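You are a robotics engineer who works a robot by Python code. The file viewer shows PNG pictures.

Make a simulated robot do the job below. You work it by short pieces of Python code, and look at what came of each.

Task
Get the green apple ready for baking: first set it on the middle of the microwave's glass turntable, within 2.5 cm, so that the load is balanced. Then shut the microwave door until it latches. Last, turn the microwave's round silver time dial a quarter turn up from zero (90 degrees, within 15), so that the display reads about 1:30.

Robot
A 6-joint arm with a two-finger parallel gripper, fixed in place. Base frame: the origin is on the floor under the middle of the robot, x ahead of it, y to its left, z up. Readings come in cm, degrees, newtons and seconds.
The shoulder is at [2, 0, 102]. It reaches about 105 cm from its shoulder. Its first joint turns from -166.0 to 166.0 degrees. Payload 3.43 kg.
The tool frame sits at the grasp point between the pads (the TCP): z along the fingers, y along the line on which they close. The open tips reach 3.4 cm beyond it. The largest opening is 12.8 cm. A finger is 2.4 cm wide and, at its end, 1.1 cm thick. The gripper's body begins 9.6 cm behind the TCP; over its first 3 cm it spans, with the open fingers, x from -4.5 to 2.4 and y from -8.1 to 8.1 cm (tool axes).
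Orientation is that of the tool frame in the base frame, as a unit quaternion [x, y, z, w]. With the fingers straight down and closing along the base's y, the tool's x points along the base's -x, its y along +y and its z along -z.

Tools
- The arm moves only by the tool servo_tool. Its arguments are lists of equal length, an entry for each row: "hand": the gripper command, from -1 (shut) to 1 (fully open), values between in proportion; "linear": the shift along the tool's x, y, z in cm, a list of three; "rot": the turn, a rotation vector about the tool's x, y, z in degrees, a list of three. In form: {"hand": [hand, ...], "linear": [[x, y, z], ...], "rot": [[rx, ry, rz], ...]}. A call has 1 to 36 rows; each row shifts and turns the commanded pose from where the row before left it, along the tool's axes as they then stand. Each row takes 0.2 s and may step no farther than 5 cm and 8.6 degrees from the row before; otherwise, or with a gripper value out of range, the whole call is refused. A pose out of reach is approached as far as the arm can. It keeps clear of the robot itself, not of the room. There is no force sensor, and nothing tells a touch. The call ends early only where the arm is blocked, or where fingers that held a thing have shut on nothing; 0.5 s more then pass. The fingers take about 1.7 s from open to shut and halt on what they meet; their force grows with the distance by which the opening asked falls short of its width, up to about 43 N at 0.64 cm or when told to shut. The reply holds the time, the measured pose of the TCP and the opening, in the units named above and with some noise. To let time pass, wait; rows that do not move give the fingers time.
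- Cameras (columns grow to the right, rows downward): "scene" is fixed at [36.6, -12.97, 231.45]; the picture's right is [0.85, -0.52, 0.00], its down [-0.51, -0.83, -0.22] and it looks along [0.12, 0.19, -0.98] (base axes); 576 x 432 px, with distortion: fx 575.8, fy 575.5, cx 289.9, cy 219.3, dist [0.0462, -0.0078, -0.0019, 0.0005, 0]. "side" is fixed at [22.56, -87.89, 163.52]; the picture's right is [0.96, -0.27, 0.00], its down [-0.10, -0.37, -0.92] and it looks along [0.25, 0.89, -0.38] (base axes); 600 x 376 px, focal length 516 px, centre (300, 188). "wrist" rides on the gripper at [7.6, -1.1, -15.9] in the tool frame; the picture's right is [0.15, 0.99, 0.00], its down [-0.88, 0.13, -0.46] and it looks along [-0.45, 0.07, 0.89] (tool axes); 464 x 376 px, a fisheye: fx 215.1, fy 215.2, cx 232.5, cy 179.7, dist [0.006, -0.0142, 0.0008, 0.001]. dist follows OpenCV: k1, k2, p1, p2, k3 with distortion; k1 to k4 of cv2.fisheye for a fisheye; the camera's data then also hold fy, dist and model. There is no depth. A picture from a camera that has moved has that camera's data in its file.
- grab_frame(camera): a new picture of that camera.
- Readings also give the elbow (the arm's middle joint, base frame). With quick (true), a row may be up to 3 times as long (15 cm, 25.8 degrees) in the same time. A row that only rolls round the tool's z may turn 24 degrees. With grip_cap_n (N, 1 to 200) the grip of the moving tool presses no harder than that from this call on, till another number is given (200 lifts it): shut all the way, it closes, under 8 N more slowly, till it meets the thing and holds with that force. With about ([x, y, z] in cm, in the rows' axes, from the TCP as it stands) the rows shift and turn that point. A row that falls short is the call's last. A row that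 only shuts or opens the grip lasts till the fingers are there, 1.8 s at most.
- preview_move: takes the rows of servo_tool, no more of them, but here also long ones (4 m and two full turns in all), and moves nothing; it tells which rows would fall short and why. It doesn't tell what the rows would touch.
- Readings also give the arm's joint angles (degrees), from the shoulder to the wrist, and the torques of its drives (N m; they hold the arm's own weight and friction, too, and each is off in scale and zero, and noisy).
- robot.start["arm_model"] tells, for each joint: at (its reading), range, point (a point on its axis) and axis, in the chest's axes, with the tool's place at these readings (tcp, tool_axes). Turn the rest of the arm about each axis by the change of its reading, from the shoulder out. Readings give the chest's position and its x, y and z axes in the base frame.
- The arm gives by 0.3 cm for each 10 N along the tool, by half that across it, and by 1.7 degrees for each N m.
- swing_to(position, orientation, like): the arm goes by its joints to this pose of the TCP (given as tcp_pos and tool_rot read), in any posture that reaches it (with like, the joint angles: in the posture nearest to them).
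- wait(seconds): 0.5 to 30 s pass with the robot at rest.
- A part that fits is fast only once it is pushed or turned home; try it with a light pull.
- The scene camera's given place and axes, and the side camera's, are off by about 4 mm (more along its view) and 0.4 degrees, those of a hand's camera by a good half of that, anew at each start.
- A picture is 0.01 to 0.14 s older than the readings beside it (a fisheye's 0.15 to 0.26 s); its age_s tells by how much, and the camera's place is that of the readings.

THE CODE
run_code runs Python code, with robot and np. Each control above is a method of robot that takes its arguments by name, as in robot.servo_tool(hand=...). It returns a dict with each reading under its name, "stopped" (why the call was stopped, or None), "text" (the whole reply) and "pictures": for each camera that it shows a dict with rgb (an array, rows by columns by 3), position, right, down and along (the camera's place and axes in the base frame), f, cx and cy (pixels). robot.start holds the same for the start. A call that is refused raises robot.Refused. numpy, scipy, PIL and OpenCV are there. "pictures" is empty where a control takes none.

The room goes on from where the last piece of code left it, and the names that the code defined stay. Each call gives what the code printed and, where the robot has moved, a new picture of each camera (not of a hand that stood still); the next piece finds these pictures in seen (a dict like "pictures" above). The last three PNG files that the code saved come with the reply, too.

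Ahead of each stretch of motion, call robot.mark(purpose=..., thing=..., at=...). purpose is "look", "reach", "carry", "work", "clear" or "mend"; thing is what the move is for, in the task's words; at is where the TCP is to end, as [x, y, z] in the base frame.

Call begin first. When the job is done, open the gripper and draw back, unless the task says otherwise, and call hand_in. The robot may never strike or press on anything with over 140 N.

Request:
begin()

```text
The code runs in /workdir/runs/start0.
time: 0.0
tcp_pos: [29.38, 23.94, 127.63]
tool_rot: [0.001, 1.0, 0.001, 0.001]
gripper_width: 12.8
joint angles: [-41.3, -9.4, 0.0, 89.3, 0.0, 100.0, 41.4]
joint torques: [-0.01, -8.57, -0.32, -10.79, -0.1, 0.02, 0.08]
elbow: [-0.11, -1.79, 141.97]
chest position: [-0.01, 0.01, 101.89]
chest axes: [[1.0, 0.0002, -0.0001], [-0.0002, 1.0, 0.0], [0.0001, 0.0, 1.0]]
at 0 s; pictures: scene, wrist, side
```

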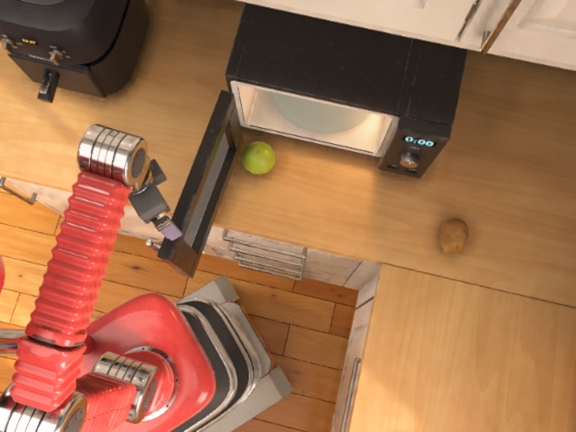

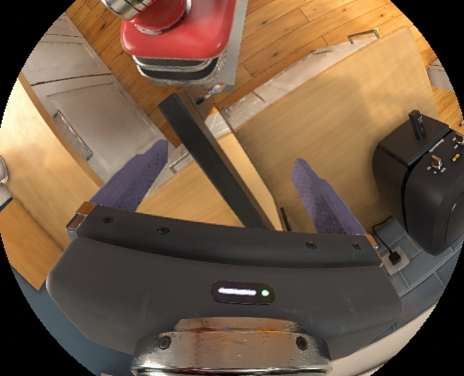

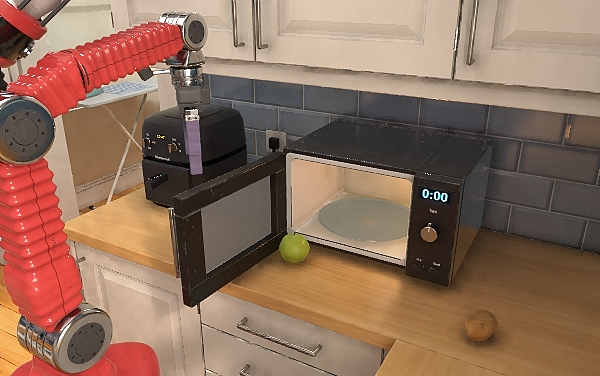

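```python
import cv2, json
from PIL import Image
s=robot.start
print(s.keys())
for k,v in s.items():
    if k!='pictures': print(k,v)
for c,p in s['pictures'].items():
    print(c,{k:v for k,v in p.items() if k!='rgb'})
def save(p,name,box=None,sc=3):
    im=Image.fromarray(p['rgb'] if isinstance(p,dict) else p)
    if box: im=im.crop(box)
    im=im.resize((int(im.width*sc),int(im.height*sc)),Image.BICUBIC); im.save(name)
save(s['pictures']['scene'],'a.png',sc=2.5)
save(s['pictures']['side'],'b.png',sc=2.5)
save(s['pictures']['wrist'],'c.png',sc=2.5)
```

```text
dict_keys(['stopped', 'text', 'time', 'tcp_pos', 'tool_rot', 'gripper_width', 'joint angles', 'joint torques', 'elbow', 'chest position', 'chest axes', 'pictures', 'arm_model'])
stopped None
text time: 0.0
tcp_pos: [29.38, 23.94, 127.63]
tool_rot: [0.001, 1.0, 0.001, 0.001]
gripper_width: 12.8
joint angles: [-41.3, -9.4, 0.0, 89.3, 0.0, 100.0, 41.4]
joint torques: [-0.01, -8.57, -0.32, -10.79, -0.1, 0.02, 0.08]
elbow: [-0.11, -1.79, 141.97]
chest position: [-0.01, 0.01, 101.89]
chest axes: [[1.0, 0.0002, -0.0001], [-0.0002, 1.0, 0.0], [0.0001, 0.0, 1.0]]
time 0.0
tcp_pos [29.38, 23.94, 127.63]
tool_rot [0.001, 1.0, 0.001, 0.001]
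gripper_width 12.8
joint angles [-41.3, -9.4, 0.0, 89.3, 0.0, 100.0, 41.4]
joint torques [-0.01, -8.57, -0.32, -10.79, -0.1, 0.02, 0.08]
elbow [-0.11, -1.79, 141.97]
chest position [-0.01, 0.01, 101.89]
chest axes [[1.0, 0.0002, -0.0001], [-0.0002, 1.0, 0.0], [0.0001, 0.0, 1.0]]
arm_model {'at': [-41.29, -9.38, 0.0, 89.3, -0.03, 99.96, 41.38], 'range': [[-164.0, 164.0], [-84.0, 118.0], [0.0, 0.0], [2.0, 147.0], [-164.0, 164.0], [-115.0, 115.0], [-172.0, 172.0]], 'point': [[1.99, 0.0, -17.35], [1.99, 0.0, 0.15], [0.52, -1.29, 11.94], [0.07, -1.68, 40.11], [9.05, 6.2, 46.3], [29.25, 23.95, 51.08], [29.27, 23.95, 44.08]], 'axis': [[0.0001, 0.0, -1.0], [-0.6599, 0.7514, -0.0001], [0.0, 0.0, 0.0], [-0.6599, 0.7514, -0.0001], [0.7398, 0.6497, 0.1751], [-0.6598, 0.7515, -0.0005], [0.002, 0.0011, -1.0]], 'slides': [False, False, False, False, False, False, False], 'tcp': [29.3, 23.97, 25.98], 'tool_axes': [[-1.0, 0.0017, -0.002], [0.0017, 1.0, 0.0011], [0.002, 0.0011, -1.0]]}
scene {'position': array([ 36.6 , -12.97, 231.45]), 'right': array([ 0.8512, -0.5249,  0.    ]), 'down': array([-0.5121, -0.8304, -0.2196]), 'along': array([ 0.1153,  0.1869, -0.9756]), 'f': 575.8, 'cx': 289.9, 'cy': 219.3, 'fy': 575.5, 'dist': array([ 0.0462, -0.0078, -0.0019,  0.0005,  0.    ]), 'model': 'radial', 'age_s': 0.043}
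wrist {'position': array([ 21.61,  22.89, 143.71]), 'right': array([-1.463e-01,  9.892e-01,  9.000e-04]), 'down': array([0.8798, 0.1298, 0.4572]), 'along': array([ 0.4522,  0.0677, -0.8894]), 'f': 215.1, 'cx': 232.5, 'cy': 179.7, 'fy': 215.2, 'dist': array([ 0.006 , -0.0142,  0.0008,  0.001 ]), 'model': 'fisheye', 'age_s': 0.24}
side {'position': array([ 22.56, -87.89, 163.52]), 'right': array([ 0.9621, -0.2726,  0.    ]), 'down': array([-0.1046, -0.3693, -0.9234]), 'along': array([ 0.2517,  0.8884, -0.3838]), 'f': 516.5, 'cx': 300.0, 'cy': 188.0, 'age_s': 0.034}
at 0 s; pictures: a.png, b.png, c.png
```

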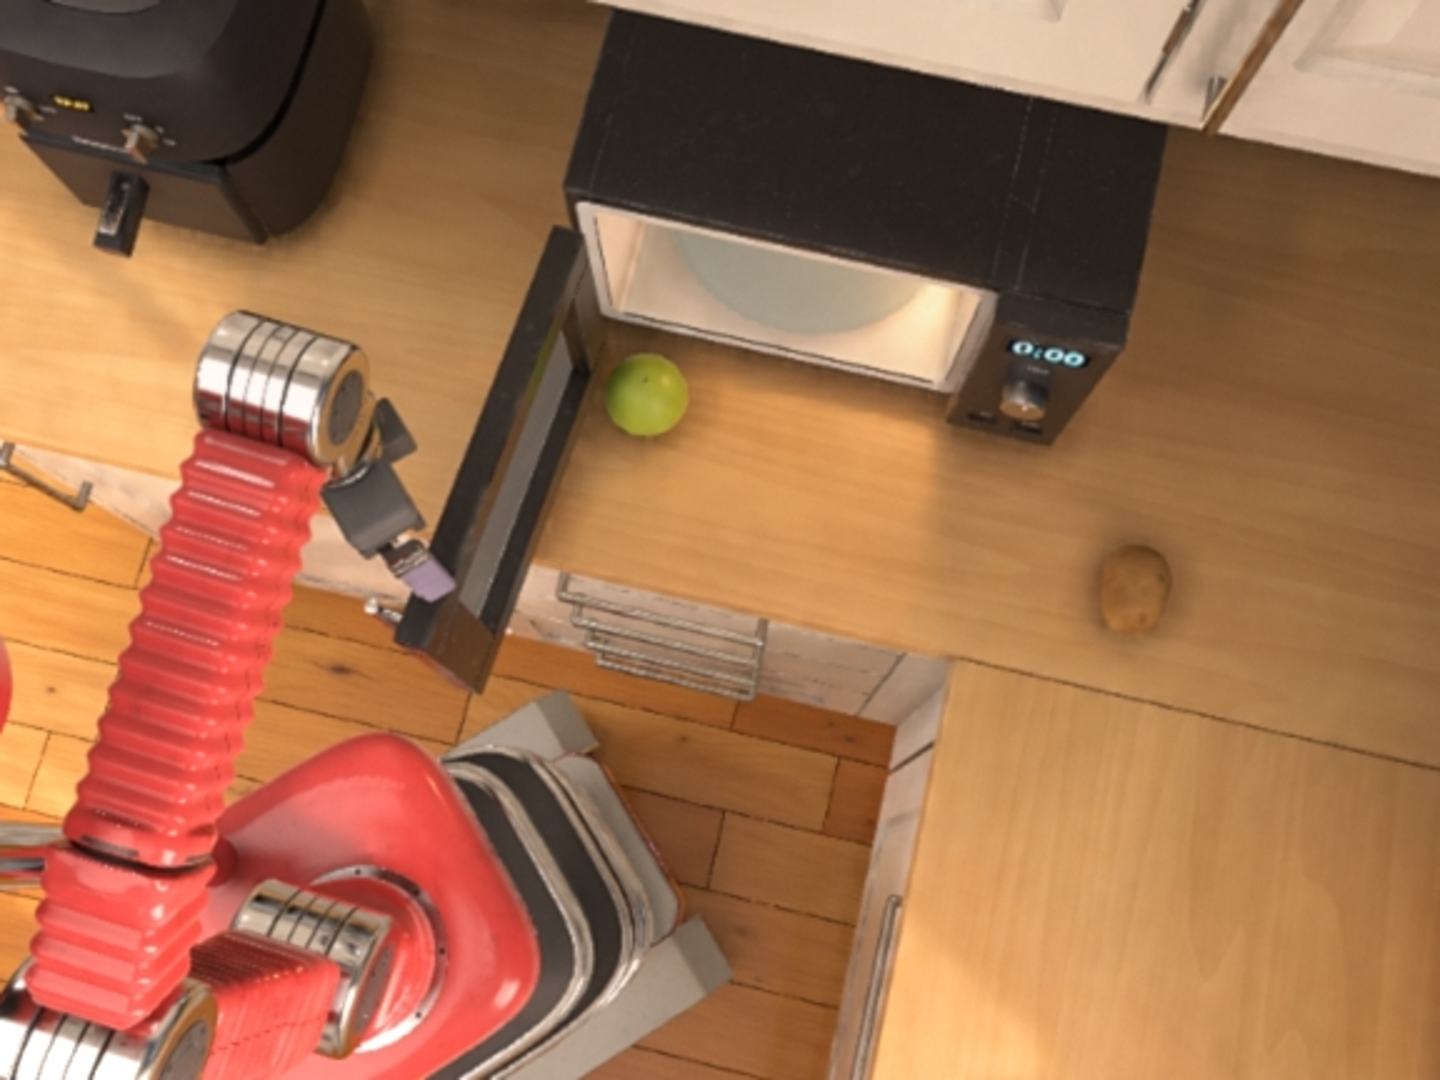

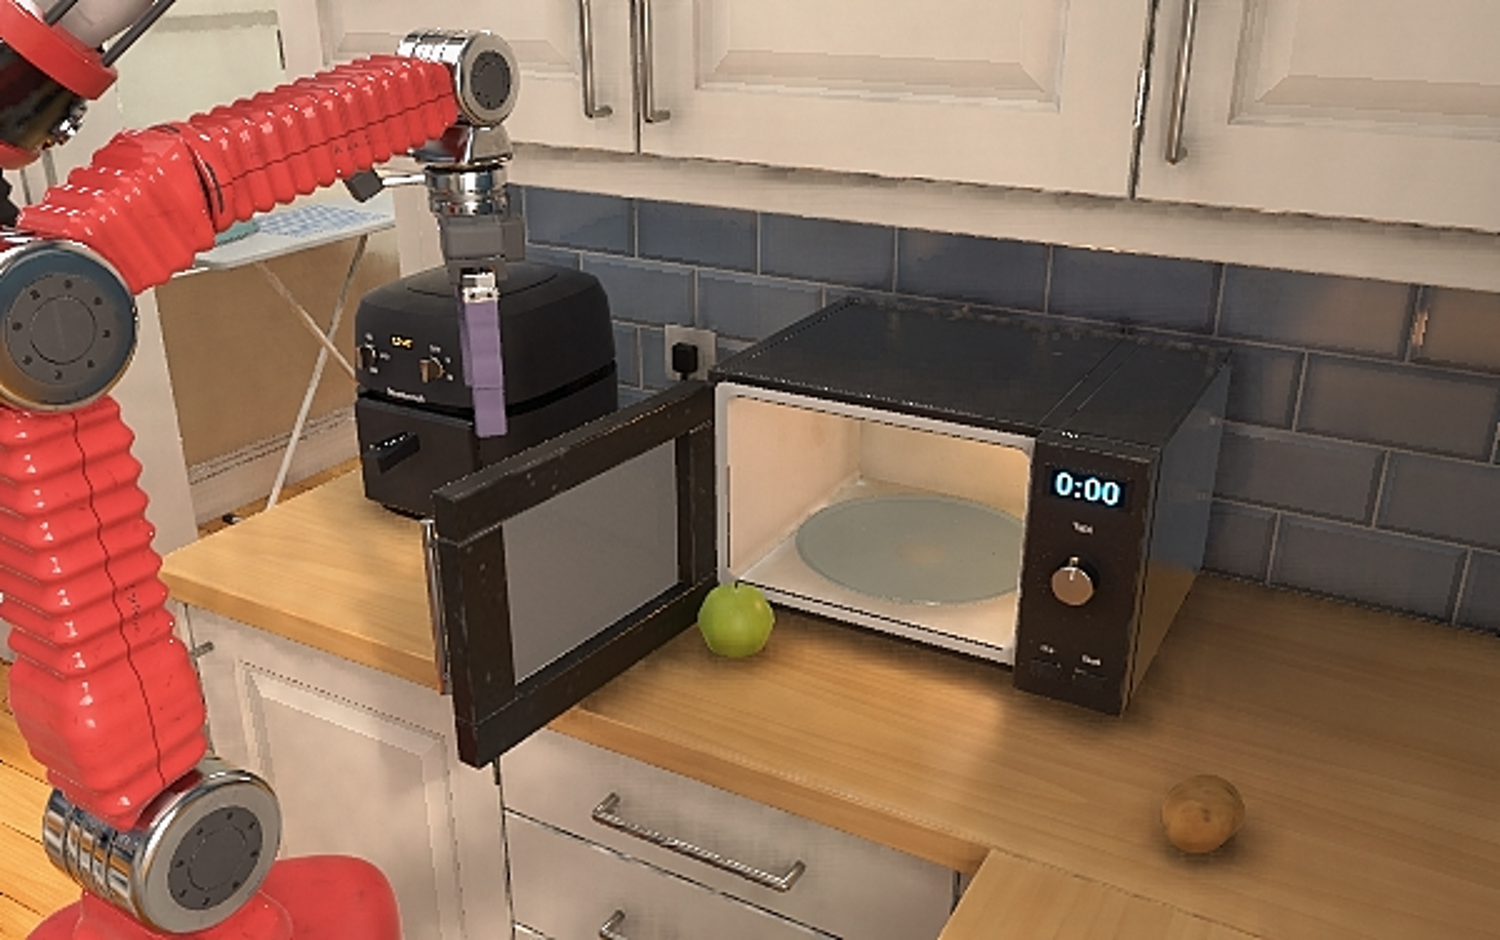

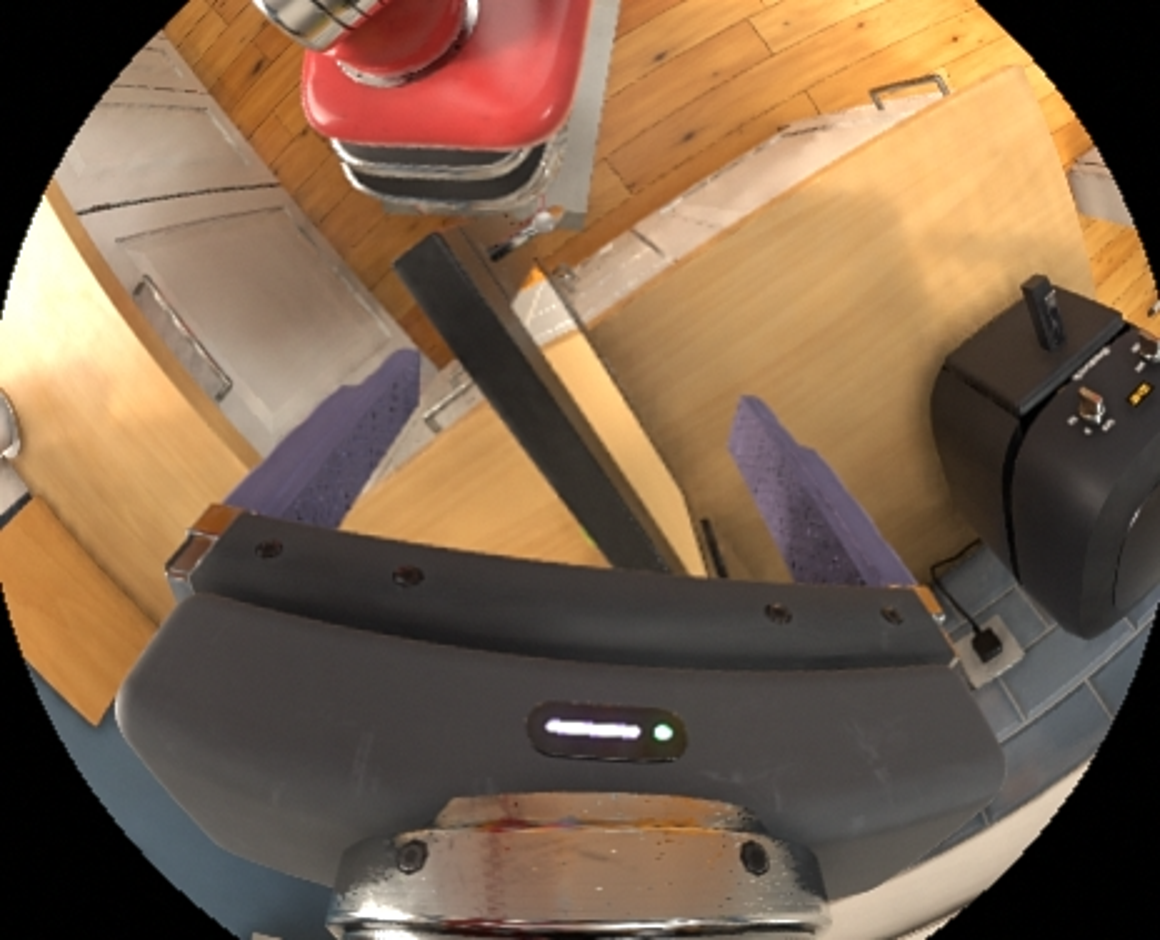

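```python
from scipy.spatial.transform import Rotation as Rot, Slerp
from scipy.optimize import least_squares
from PIL import ImageDraw
np.set_printoptions(precision=2,suppress=True,linewidth=150)
def KK(p): return np.array([[p['f'],0,p['cx']],[0,p.get('fy',p['f']),p['cy']],[0,0,1.]])
def CR(p): return np.array([p['right'],p['down'],p['along']],float).T
def ray(p,uv):
    uv=np.array(uv,float).reshape(1,1,2)
    if p.get('model')=='fisheye': n=cv2.fisheye.undistortPoints(uv,KK(p),np.array(p['dist'],float))[0,0]
    else: n=cv2.undistortPoints(uv,KK(p),np.array(p.get('dist',np.zeros(5)),float))[0,0]
    d=CR(p)@np.array([n[0],n[1],1]); return np.array(p['position'],float),d/np.linalg.norm(d)
def proj(p,X):
    X=np.atleast_2d(np.array(X,float)); c=(X-p['position'])@CR(p)
    if p.get('model')=='fisheye':
        r=np.hypot(c[:,0],c[:,1])+1e-12; th=np.arctan2(r,c[:,2]); k=p['dist']
        td=th*(1+k[0]*th**2+k[1]*th**4+k[2]*th**6+k[3]*th**8)
        return np.c_[p['f']*td*c[:,0]/r+p['cx'],p['fy']*td*c[:,1]/r+p['cy']]
    return cv2.projectPoints(c,np.zeros(3),np.zeros(3),KK(p),np.array(p.get('dist',np.zeros(5)),float))[0][:,0]
def tri(*obs):
    A=np.zeros((3,3));b=np.zeros(3);rs=[ray(p,uv) for p,uv in obs]
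    for o,d in rs:
        M=np.eye(3)-np.outer(d,d);A+=M;b+=M@o
    X=np.linalg.solve(A,b)
    return X,np.array([np.linalg.norm(np.cross(X-o,d)) for o,d in rs])
def onplane(p,uv,P0,n):
    o,d=ray(p,uv); return o+d*((np.array(P0)-o)@np.array(n))/(d@np.array(n))
def grab(c,n=1):
    ps=[robot.grab_frame(camera=c)['pictures'][c] for i in range(n)]
    p=dict(ps[-1]); p['rgb']=np.mean([q['rgb'].astype(float) for q in ps],0).round().astype(np.uint8); return p
def zoom(p,name,box,sc=6,gamma=1.0,step=10,pts=None,lines=None):
    a=(255*(p['rgb']/255.)**gamma).astype(np.uint8)
    im=Image.fromarray(a).crop(box); im=im.resize((int(im.width*sc),int(im.height*sc)),Image.BICUBIC)
    d=ImageDraw.Draw(im)
    T=lambda u,v:((u+.5-box[0])*sc,(v+.5-box[1])*sc)
    if step:
        for u in range((box[0]//step+1)*step,box[2],step):
            x=T(u,0)[0]; d.line([x,0,x,6],fill='cyan'); d.text((x-8,7),str(u),fill='cyan')
            for v in range((box[1]//step+1)*step,box[3],step):
                y=T(0,v)[1]; d.ellipse([x-1,y-1,x+1,y+1],fill='cyan')
        for v in range((box[1]//step+1)*step,box[3],step):
            y=T(0,v)[1]; d.line([0,y,6,y],fill='cyan'); d.text((8,y-5),str(v),fill='cyan')
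    if pts is not None:
        for u,v in pts:
            x,y=T(u,v); d.ellipse([x-2,y-2,x+2,y+2],fill='red')
    if lines is not None:
        for L in lines: d.line([T(u,v) for u,v in L],fill='red')
    im.save(name)
SC=grab('scene',6);SD=grab('side',6);W0=grab('wrist',3)
zoom(SC,'a.png',(210,0,480,200),5,0.6)
zoom(SD,'b.png',(265,105,505,300),6,0.6)
```

```text
at 0 s; pictures: a.png, b.png
```

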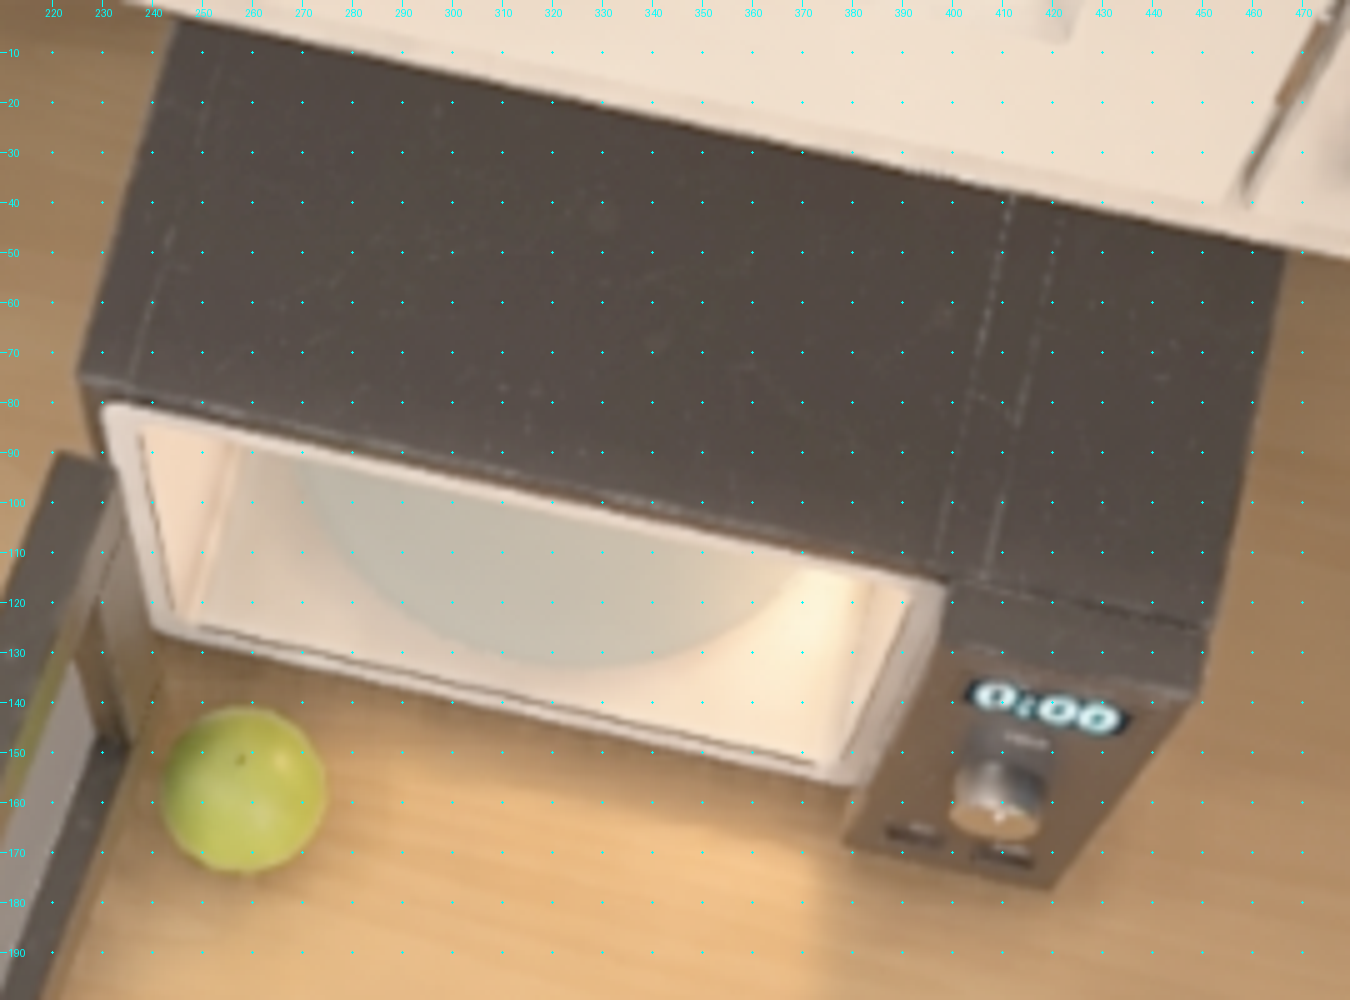

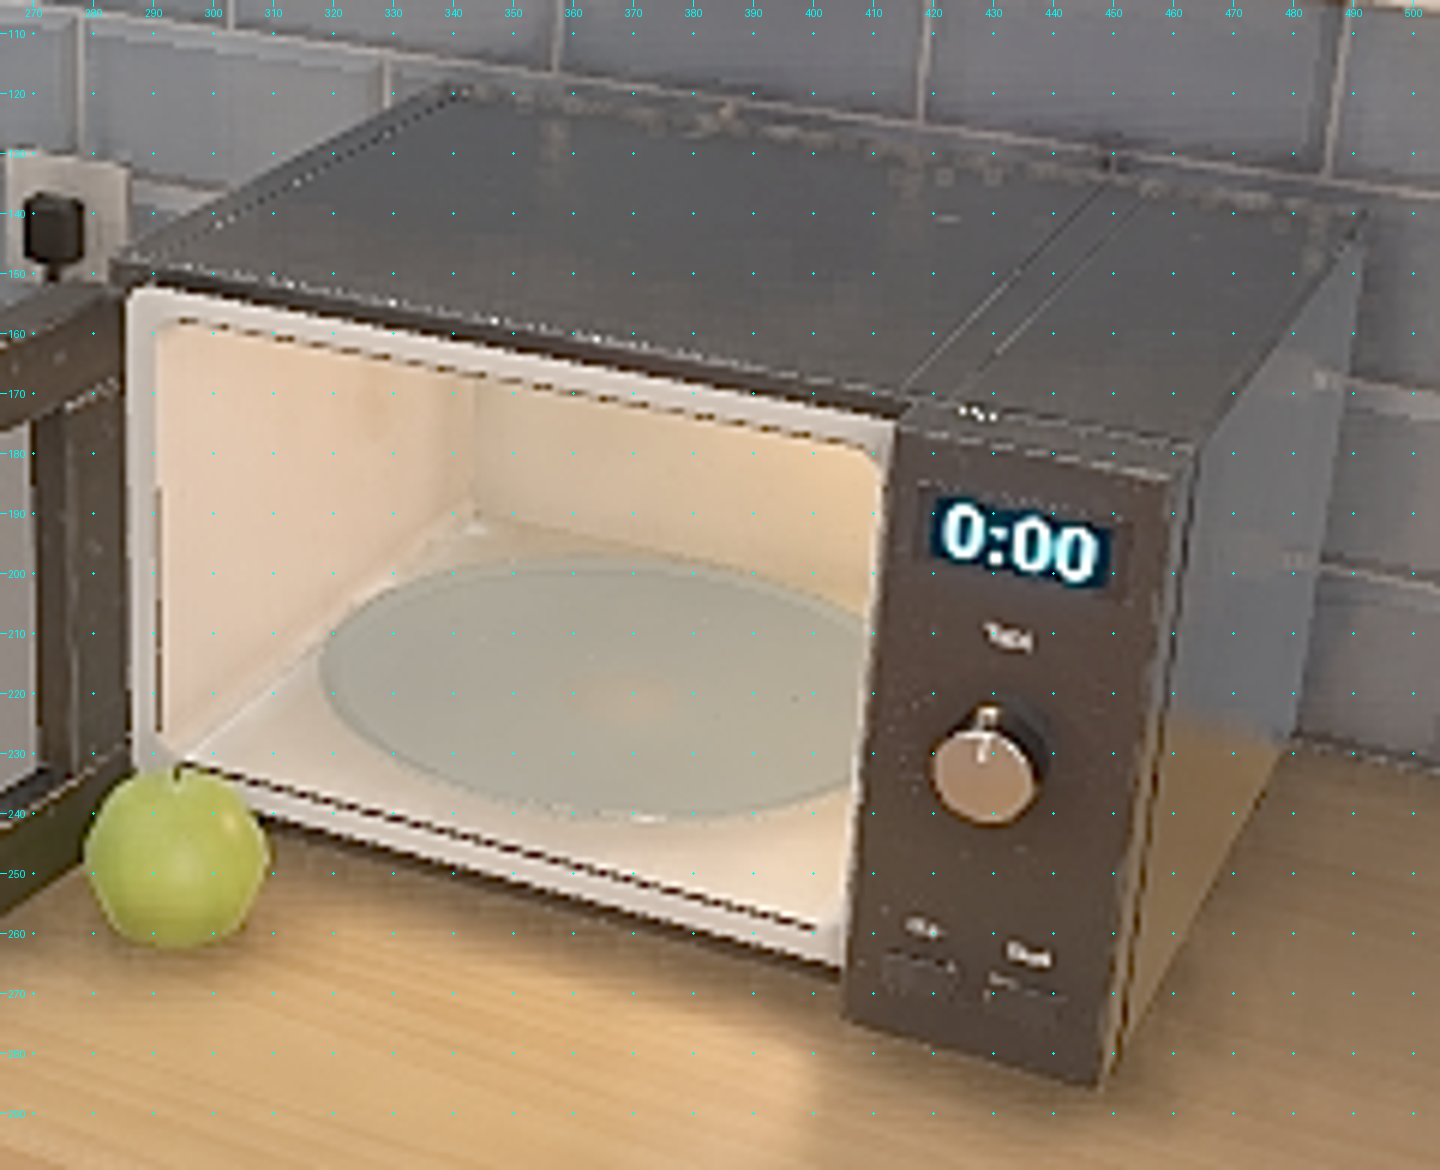

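```python
pairs={'bodyTL':((225.2,74.5),(283,148)),'bodyTR':((451.5,125.5),(464,178.5)),'panelTR':((449,138),(460,184)),'panelTL':((397,127),(413.5,175.5)),
'panelBR':((420,177.3),(447.5,286)),'panelBL':((378,168.5),(404.8,274)),'apple':((258.3,157.3),(294,247.5)),'stem':((257.8,151.5),(294,232)),
'dial':((408.8,164),(428.5,233.7)),'colon':((414.2,141),(430.3,194.8)),'frameTL':((230,80),(286,152)),'potato':((453.5,235.5),(481,325.5)),'cornerL':((381,263),(396,339.5))}
P={}
for k,(a,b) in pairs.items():
    P[k],e=tri((SC,a),(SD,b)); print(k,P[k],e)
zoom(SC,'a.png',(120,70,290,290),5,0.6)
zoom(SD,'b.png',(150,130,320,320),6,0.6)
zoom(W0,'c.png',(130,60,320,250),6,0.6)
```

```text
bodyTL [ 54.59  42.1  119.68] [0.01 0.01]
bodyTR [ 88.39   7.65 120.16] [0.2 0.2]
panelTR [ 86.44   5.83 119.76] [0.06 0.06]
panelTL [ 78.79  13.39 119.8 ] [0.07 0.07]
panelBR [86.39  5.61 92.94] [0.12 0.12]
panelBL [78.64 13.   93.23] [0.07 0.07]
apple [54.4  30.72 95.05] [0.07 0.07]
stem [54.4  30.5  99.87] [0.04 0.04]
dial [ 80.9    7.63 107.08] [0.06 0.06]
colon [ 81.54   9.75 116.06] [0.09 0.09]
frameTL [ 55.03  40.86 118.89] [0.07 0.07]
potato [ 84.62 -10.91  93.75] [0.09 0.09]
cornerL [66.58 -7.24 91.15] [0.17 0.17]
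at 0 s; pictures: a.png, b.png, c.png
```

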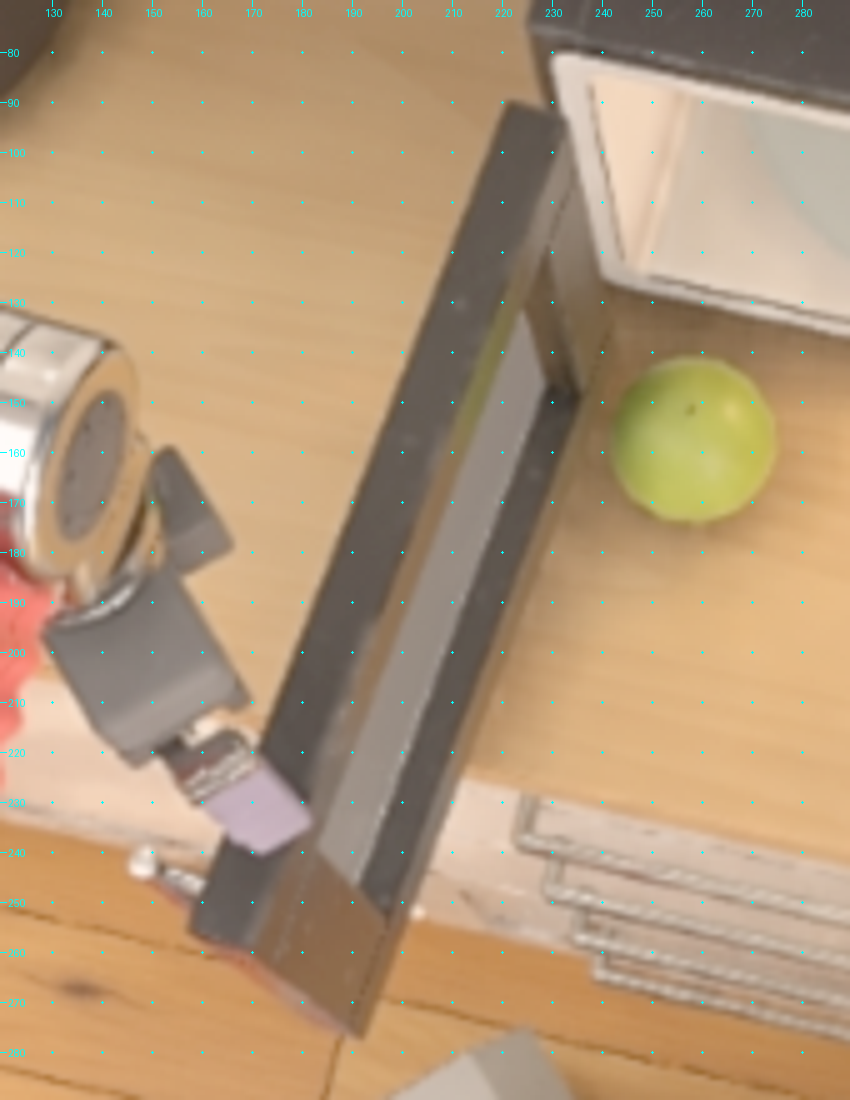

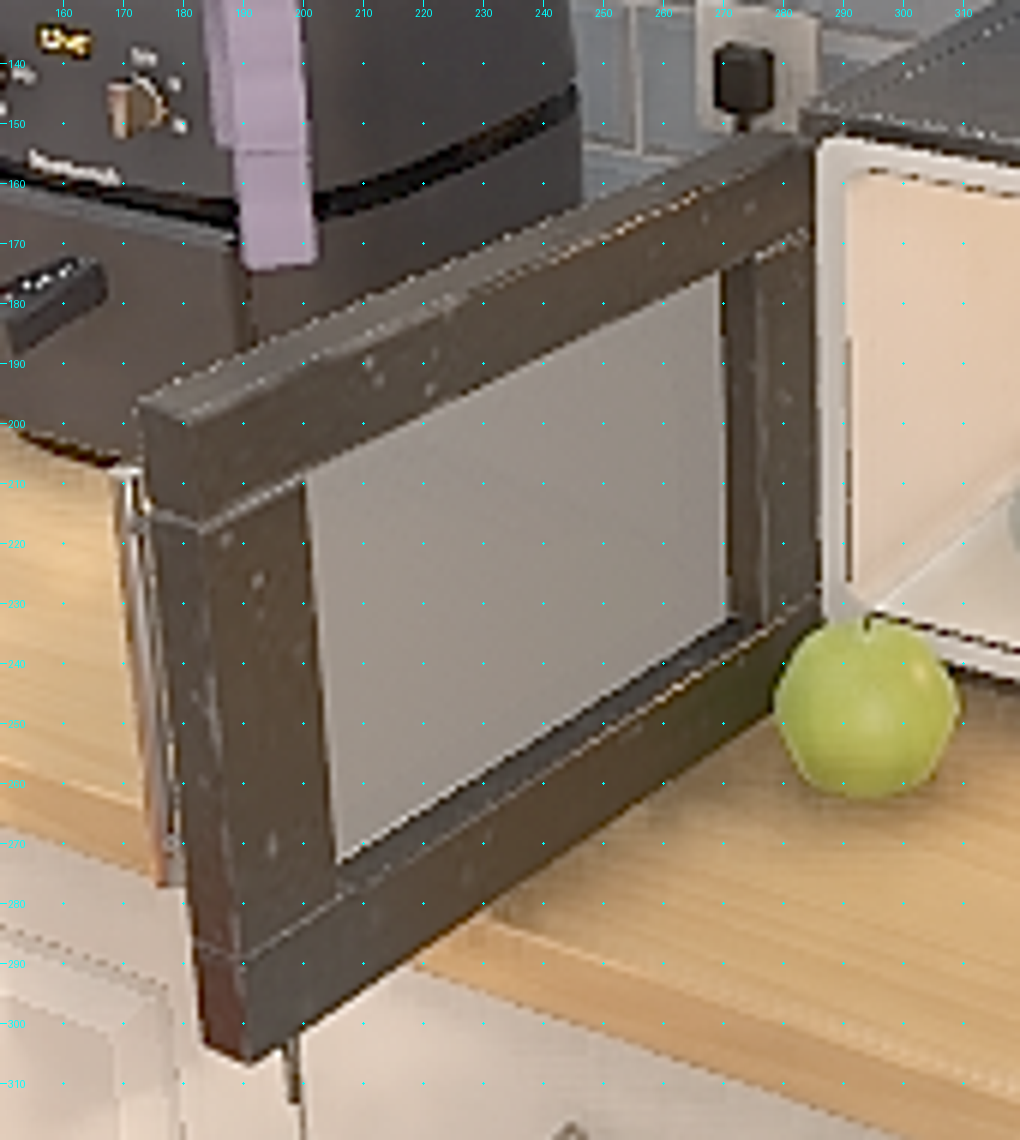

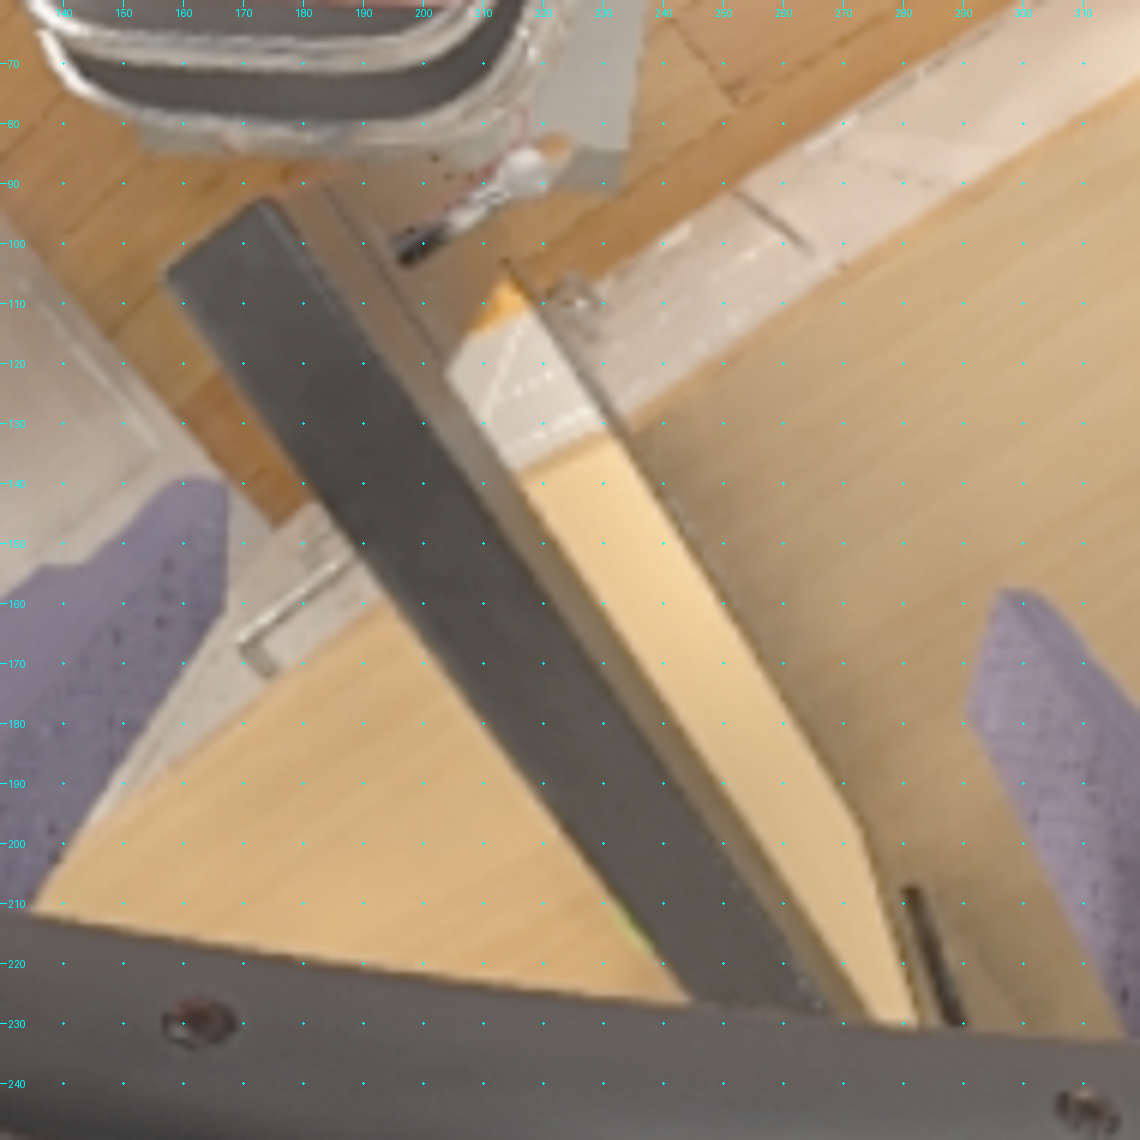

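```python
O=np.array([54.59,42.1,0]); U=P['bodyTR']-P['bodyTL']; U[2]=0; U/=np.linalg.norm(U); Z=np.array([0,0,1.]); V=np.cross(Z,U)
M=np.array([U,V,Z]).T
m=lambda X:(np.array(X,float)-O)@M
w=lambda x:O+np.array(x,float)@M.T
print(U,V,np.degrees(np.arctan2(V[1],V[0])))
for k in P: print(k,m(P[k]))
print('base',m([2,0,102]),'tcp',m(s['tcp_pos']))
for k,obs in {'doorTout':((SC,(157,256)),(SD,(172.5,196.5)),(W0,(173.5,92))),'doorTin':((SC,(169.5,260.5)),(SD,(180.5,200)),(W0,(156.5,105))),
 'doorBin':((SC,(192,277.5)),(SD,(191,307))),'hingeTout':((SC,(221,89.5)),(SD,(273,152))),'hingeTin':((SC,(232.5,93.5)),(SD,(283,154))),'handleT':((SC,(148,241.5)),(SD,(170.5,208)),(W0,(217,88)))}.items():
    X,e=tri(*obs); P[k]=X; print(k,X,m(X),e, m(tri(*obs[:2])[0]))
for k,uv in {'oTL':(291.5,158),'oBL':(291.5,231),'oBR':(400,259),'oTR':(408,179)}.items(): print(k,m(onplane(SD,uv,w([0,-.3,0]),V)))
for k,uv in {'oTL':(237.5,86),'oBL':(245,122),'oBR':(378,152),'oTR':(392,119),'ob':(300,136)}.items(): print(k,m(onplane(SC,uv,w([0,-.3,0]),V)))
tsd=[(317.8,215),(322,207.5),(330,202.8),(340,199.3),(360,196.8),(380,198.3),(400,204),(408,208),(322,224),(330,230.5),(345,237.5),(360,241),(375,242.3),(390,241.3),(405,237)]
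tsc=[(269.5,94),(273,105),(280,115.5),(290,124),(300,129.5),(312,133),(325,134),(340,131.7),(352,126.5),(362,119.5),(367,114)]
def res(x):
    r=[]
    for p,L in((SD,tsd),(SC,tsc)):
        for uv in L:
            X=onplane(p,uv,[0,0,x[2]],Z); r.append(np.hypot(*(X[:2]-x[:2]))-x[3])
    return r
f=least_squares(res,[78,40,96,13]); print(f.x,m(f.x[:3]),f.fun)
print('apple diam', 33/575.8*np.linalg.norm(P['apple']-SC['position']),30.5/516*np.linalg.norm(P['apple']-SD['position']))
print('dial diam',17.5/575.8*(P['dial']-SC['position'])@SC['along'])
```

```text
[ 0.7  -0.71  0.  ] [ 0.71  0.7  -0.  ] 44.451440239066024
bodyTL [  0.     0.   119.68]
bodyTR [ 48.26   0.   120.16]
panelTR [ 48.2   -2.67 119.76]
panelTL [ 37.45  -2.83 119.8 ]
panelBR [48.32 -2.85 92.94]
panelBL [37.61 -3.21 93.23]
apple [ 7.99 -8.1  95.05]
stem [ 8.15 -8.26 99.87]
dial [ 43.03  -5.35 107.08]
colon [ 41.97  -3.42 116.06]
frameTL [  1.19  -0.55 118.89]
potato [ 58.87 -15.69  93.75]
cornerL [ 43.62 -25.99  91.15]
base [ -6.78 -67.02 102.  ] tcp [ -4.69 -30.71 127.63]
doorTout [ 23.88  16.25 119.57] [ -3.05 -40.02 119.57] [0.41 0.18 0.33] [ -2.69 -40.39 119.99]
doorTin [ 25.5   14.25 119.41] [ -0.49 -40.27 119.41] [0.43 0.2  0.37] [ -0.15 -40.68 119.85]
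doorBin [25.41 13.65 93.16] [ -0.12 -40.75  93.16] [0.04 0.04] [ -0.12 -40.75  93.16]
hingeTout [ 51.72  39.77 119.58] [ -0.35  -3.68 119.58] [0.45 0.45] [ -0.35  -3.68 119.58]
hingeTin [ 53.63  37.73 119.49] [  2.45  -3.75 119.49] [0.14 0.14] [  2.45  -3.75 119.49]
handleT [ 23.24  20.9  115.  ] [ -6.83 -37.23 115.  ] [0.29 0.1  0.23] [ -6.57 -37.48 115.26]
oTL [  2.84  -0.3  117.39]
oBL [ 2.68 -0.3  95.19]
oBR [35.21 -0.3  95.43]
oTR [ 35.5   -0.3  117.68]
oTL [  2.43  -0.3  116.12]
oBL [ 2.52 -0.3  96.04]
oBR [36.39 -0.3  96.68]
oTR [ 36.23  -0.3  117.36]
ob [16.68 -0.3  95.27]
[79.43 39.5  96.71 14.97] [19.26 15.91 96.71] [-0.21 -0.04 -0.08  0.1   0.29  0.2  -0.09 -0.12 -0.63 -0.64 -0.18  0.16  0.41  0.46  0.21 -0.22  0.15  0.36  0.38  0.39  0.31  0.18 -0.   -0.26
 -0.47 -0.68]
apple diam 8.271755050435274 8.311080873510054
dial diam 3.959897509673903
at 0 s; pictures: none, as the robot has not moved
```

```python
R0=Rot.from_quat(s['tool_rot']).as_matrix(); p0=np.array(s['tcp_pos'])
def boxlines(lo,hi):
    import itertools
    c=[np.array(x) for x in itertools.product(*zip(lo,hi))]
    return [np.linspace(a,b,8) for a,b in itertools.combinations(c,2) if (a!=b).sum()==1]
GB=[((-4.5,-8.1,-12.6),(2.4,8.1,-9.6)),((-1.2,6.4,-1),(1.2,7.5,3.4)),((-1.2,-7.5,-1),(1.2,-6.4,3.4)),((-3.2,-10.4,-17),(3.2,10.4,-12.6))]
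def gl(p,pp=p0,R=R0): return [proj(p,pp+L@R.T) for b in GB for L in boxlines(*b)]
zoom(SD,'a.png',(120,0,240,185),6,0.7,lines=gl(SD),pts=proj(SD,[W0['position'],p0,p0+[0,0,25.1]]))
zoom(SC,'b.png',(60,110,200,260),7,0.7,lines=gl(SC),pts=proj(SC,[W0['position'],p0,p0+[0,0,25.1]]))
th=np.linspace(0,2*np.pi,60)
circ=lambda c,r:np.array(c)+r*np.c_[np.cos(th),np.sin(th),0*th]
zoom(SD,'c.png',(280,170,420,270),10,1.3,pts=proj(SD,np.r_[circ(f.x[:3],f.x[3]),[f.x[:3]]]))
print(m(onplane(SD,(339,118.5),[0,0,119.9],Z)),m(onplane(SD,(493,140),[0,0,119.9],Z)),m(onplane(SD,(343.5,180),w([2.6,0,0]),U)))
print('cab',m(tri((SC,(484,53)),(SD,(453,80)))[0]),tri((SC,(484,53)),(SD,(453,80)))[1])
```

```text
[  0.12  34.69 119.9 ] [ 48.24  35.13 119.9 ] [ 2.6  34.44 98.94]
cab [ 44.73   2.52 142.54] [1.95 1.95]
at 0 s; pictures: a.png, b.png, c.png
```

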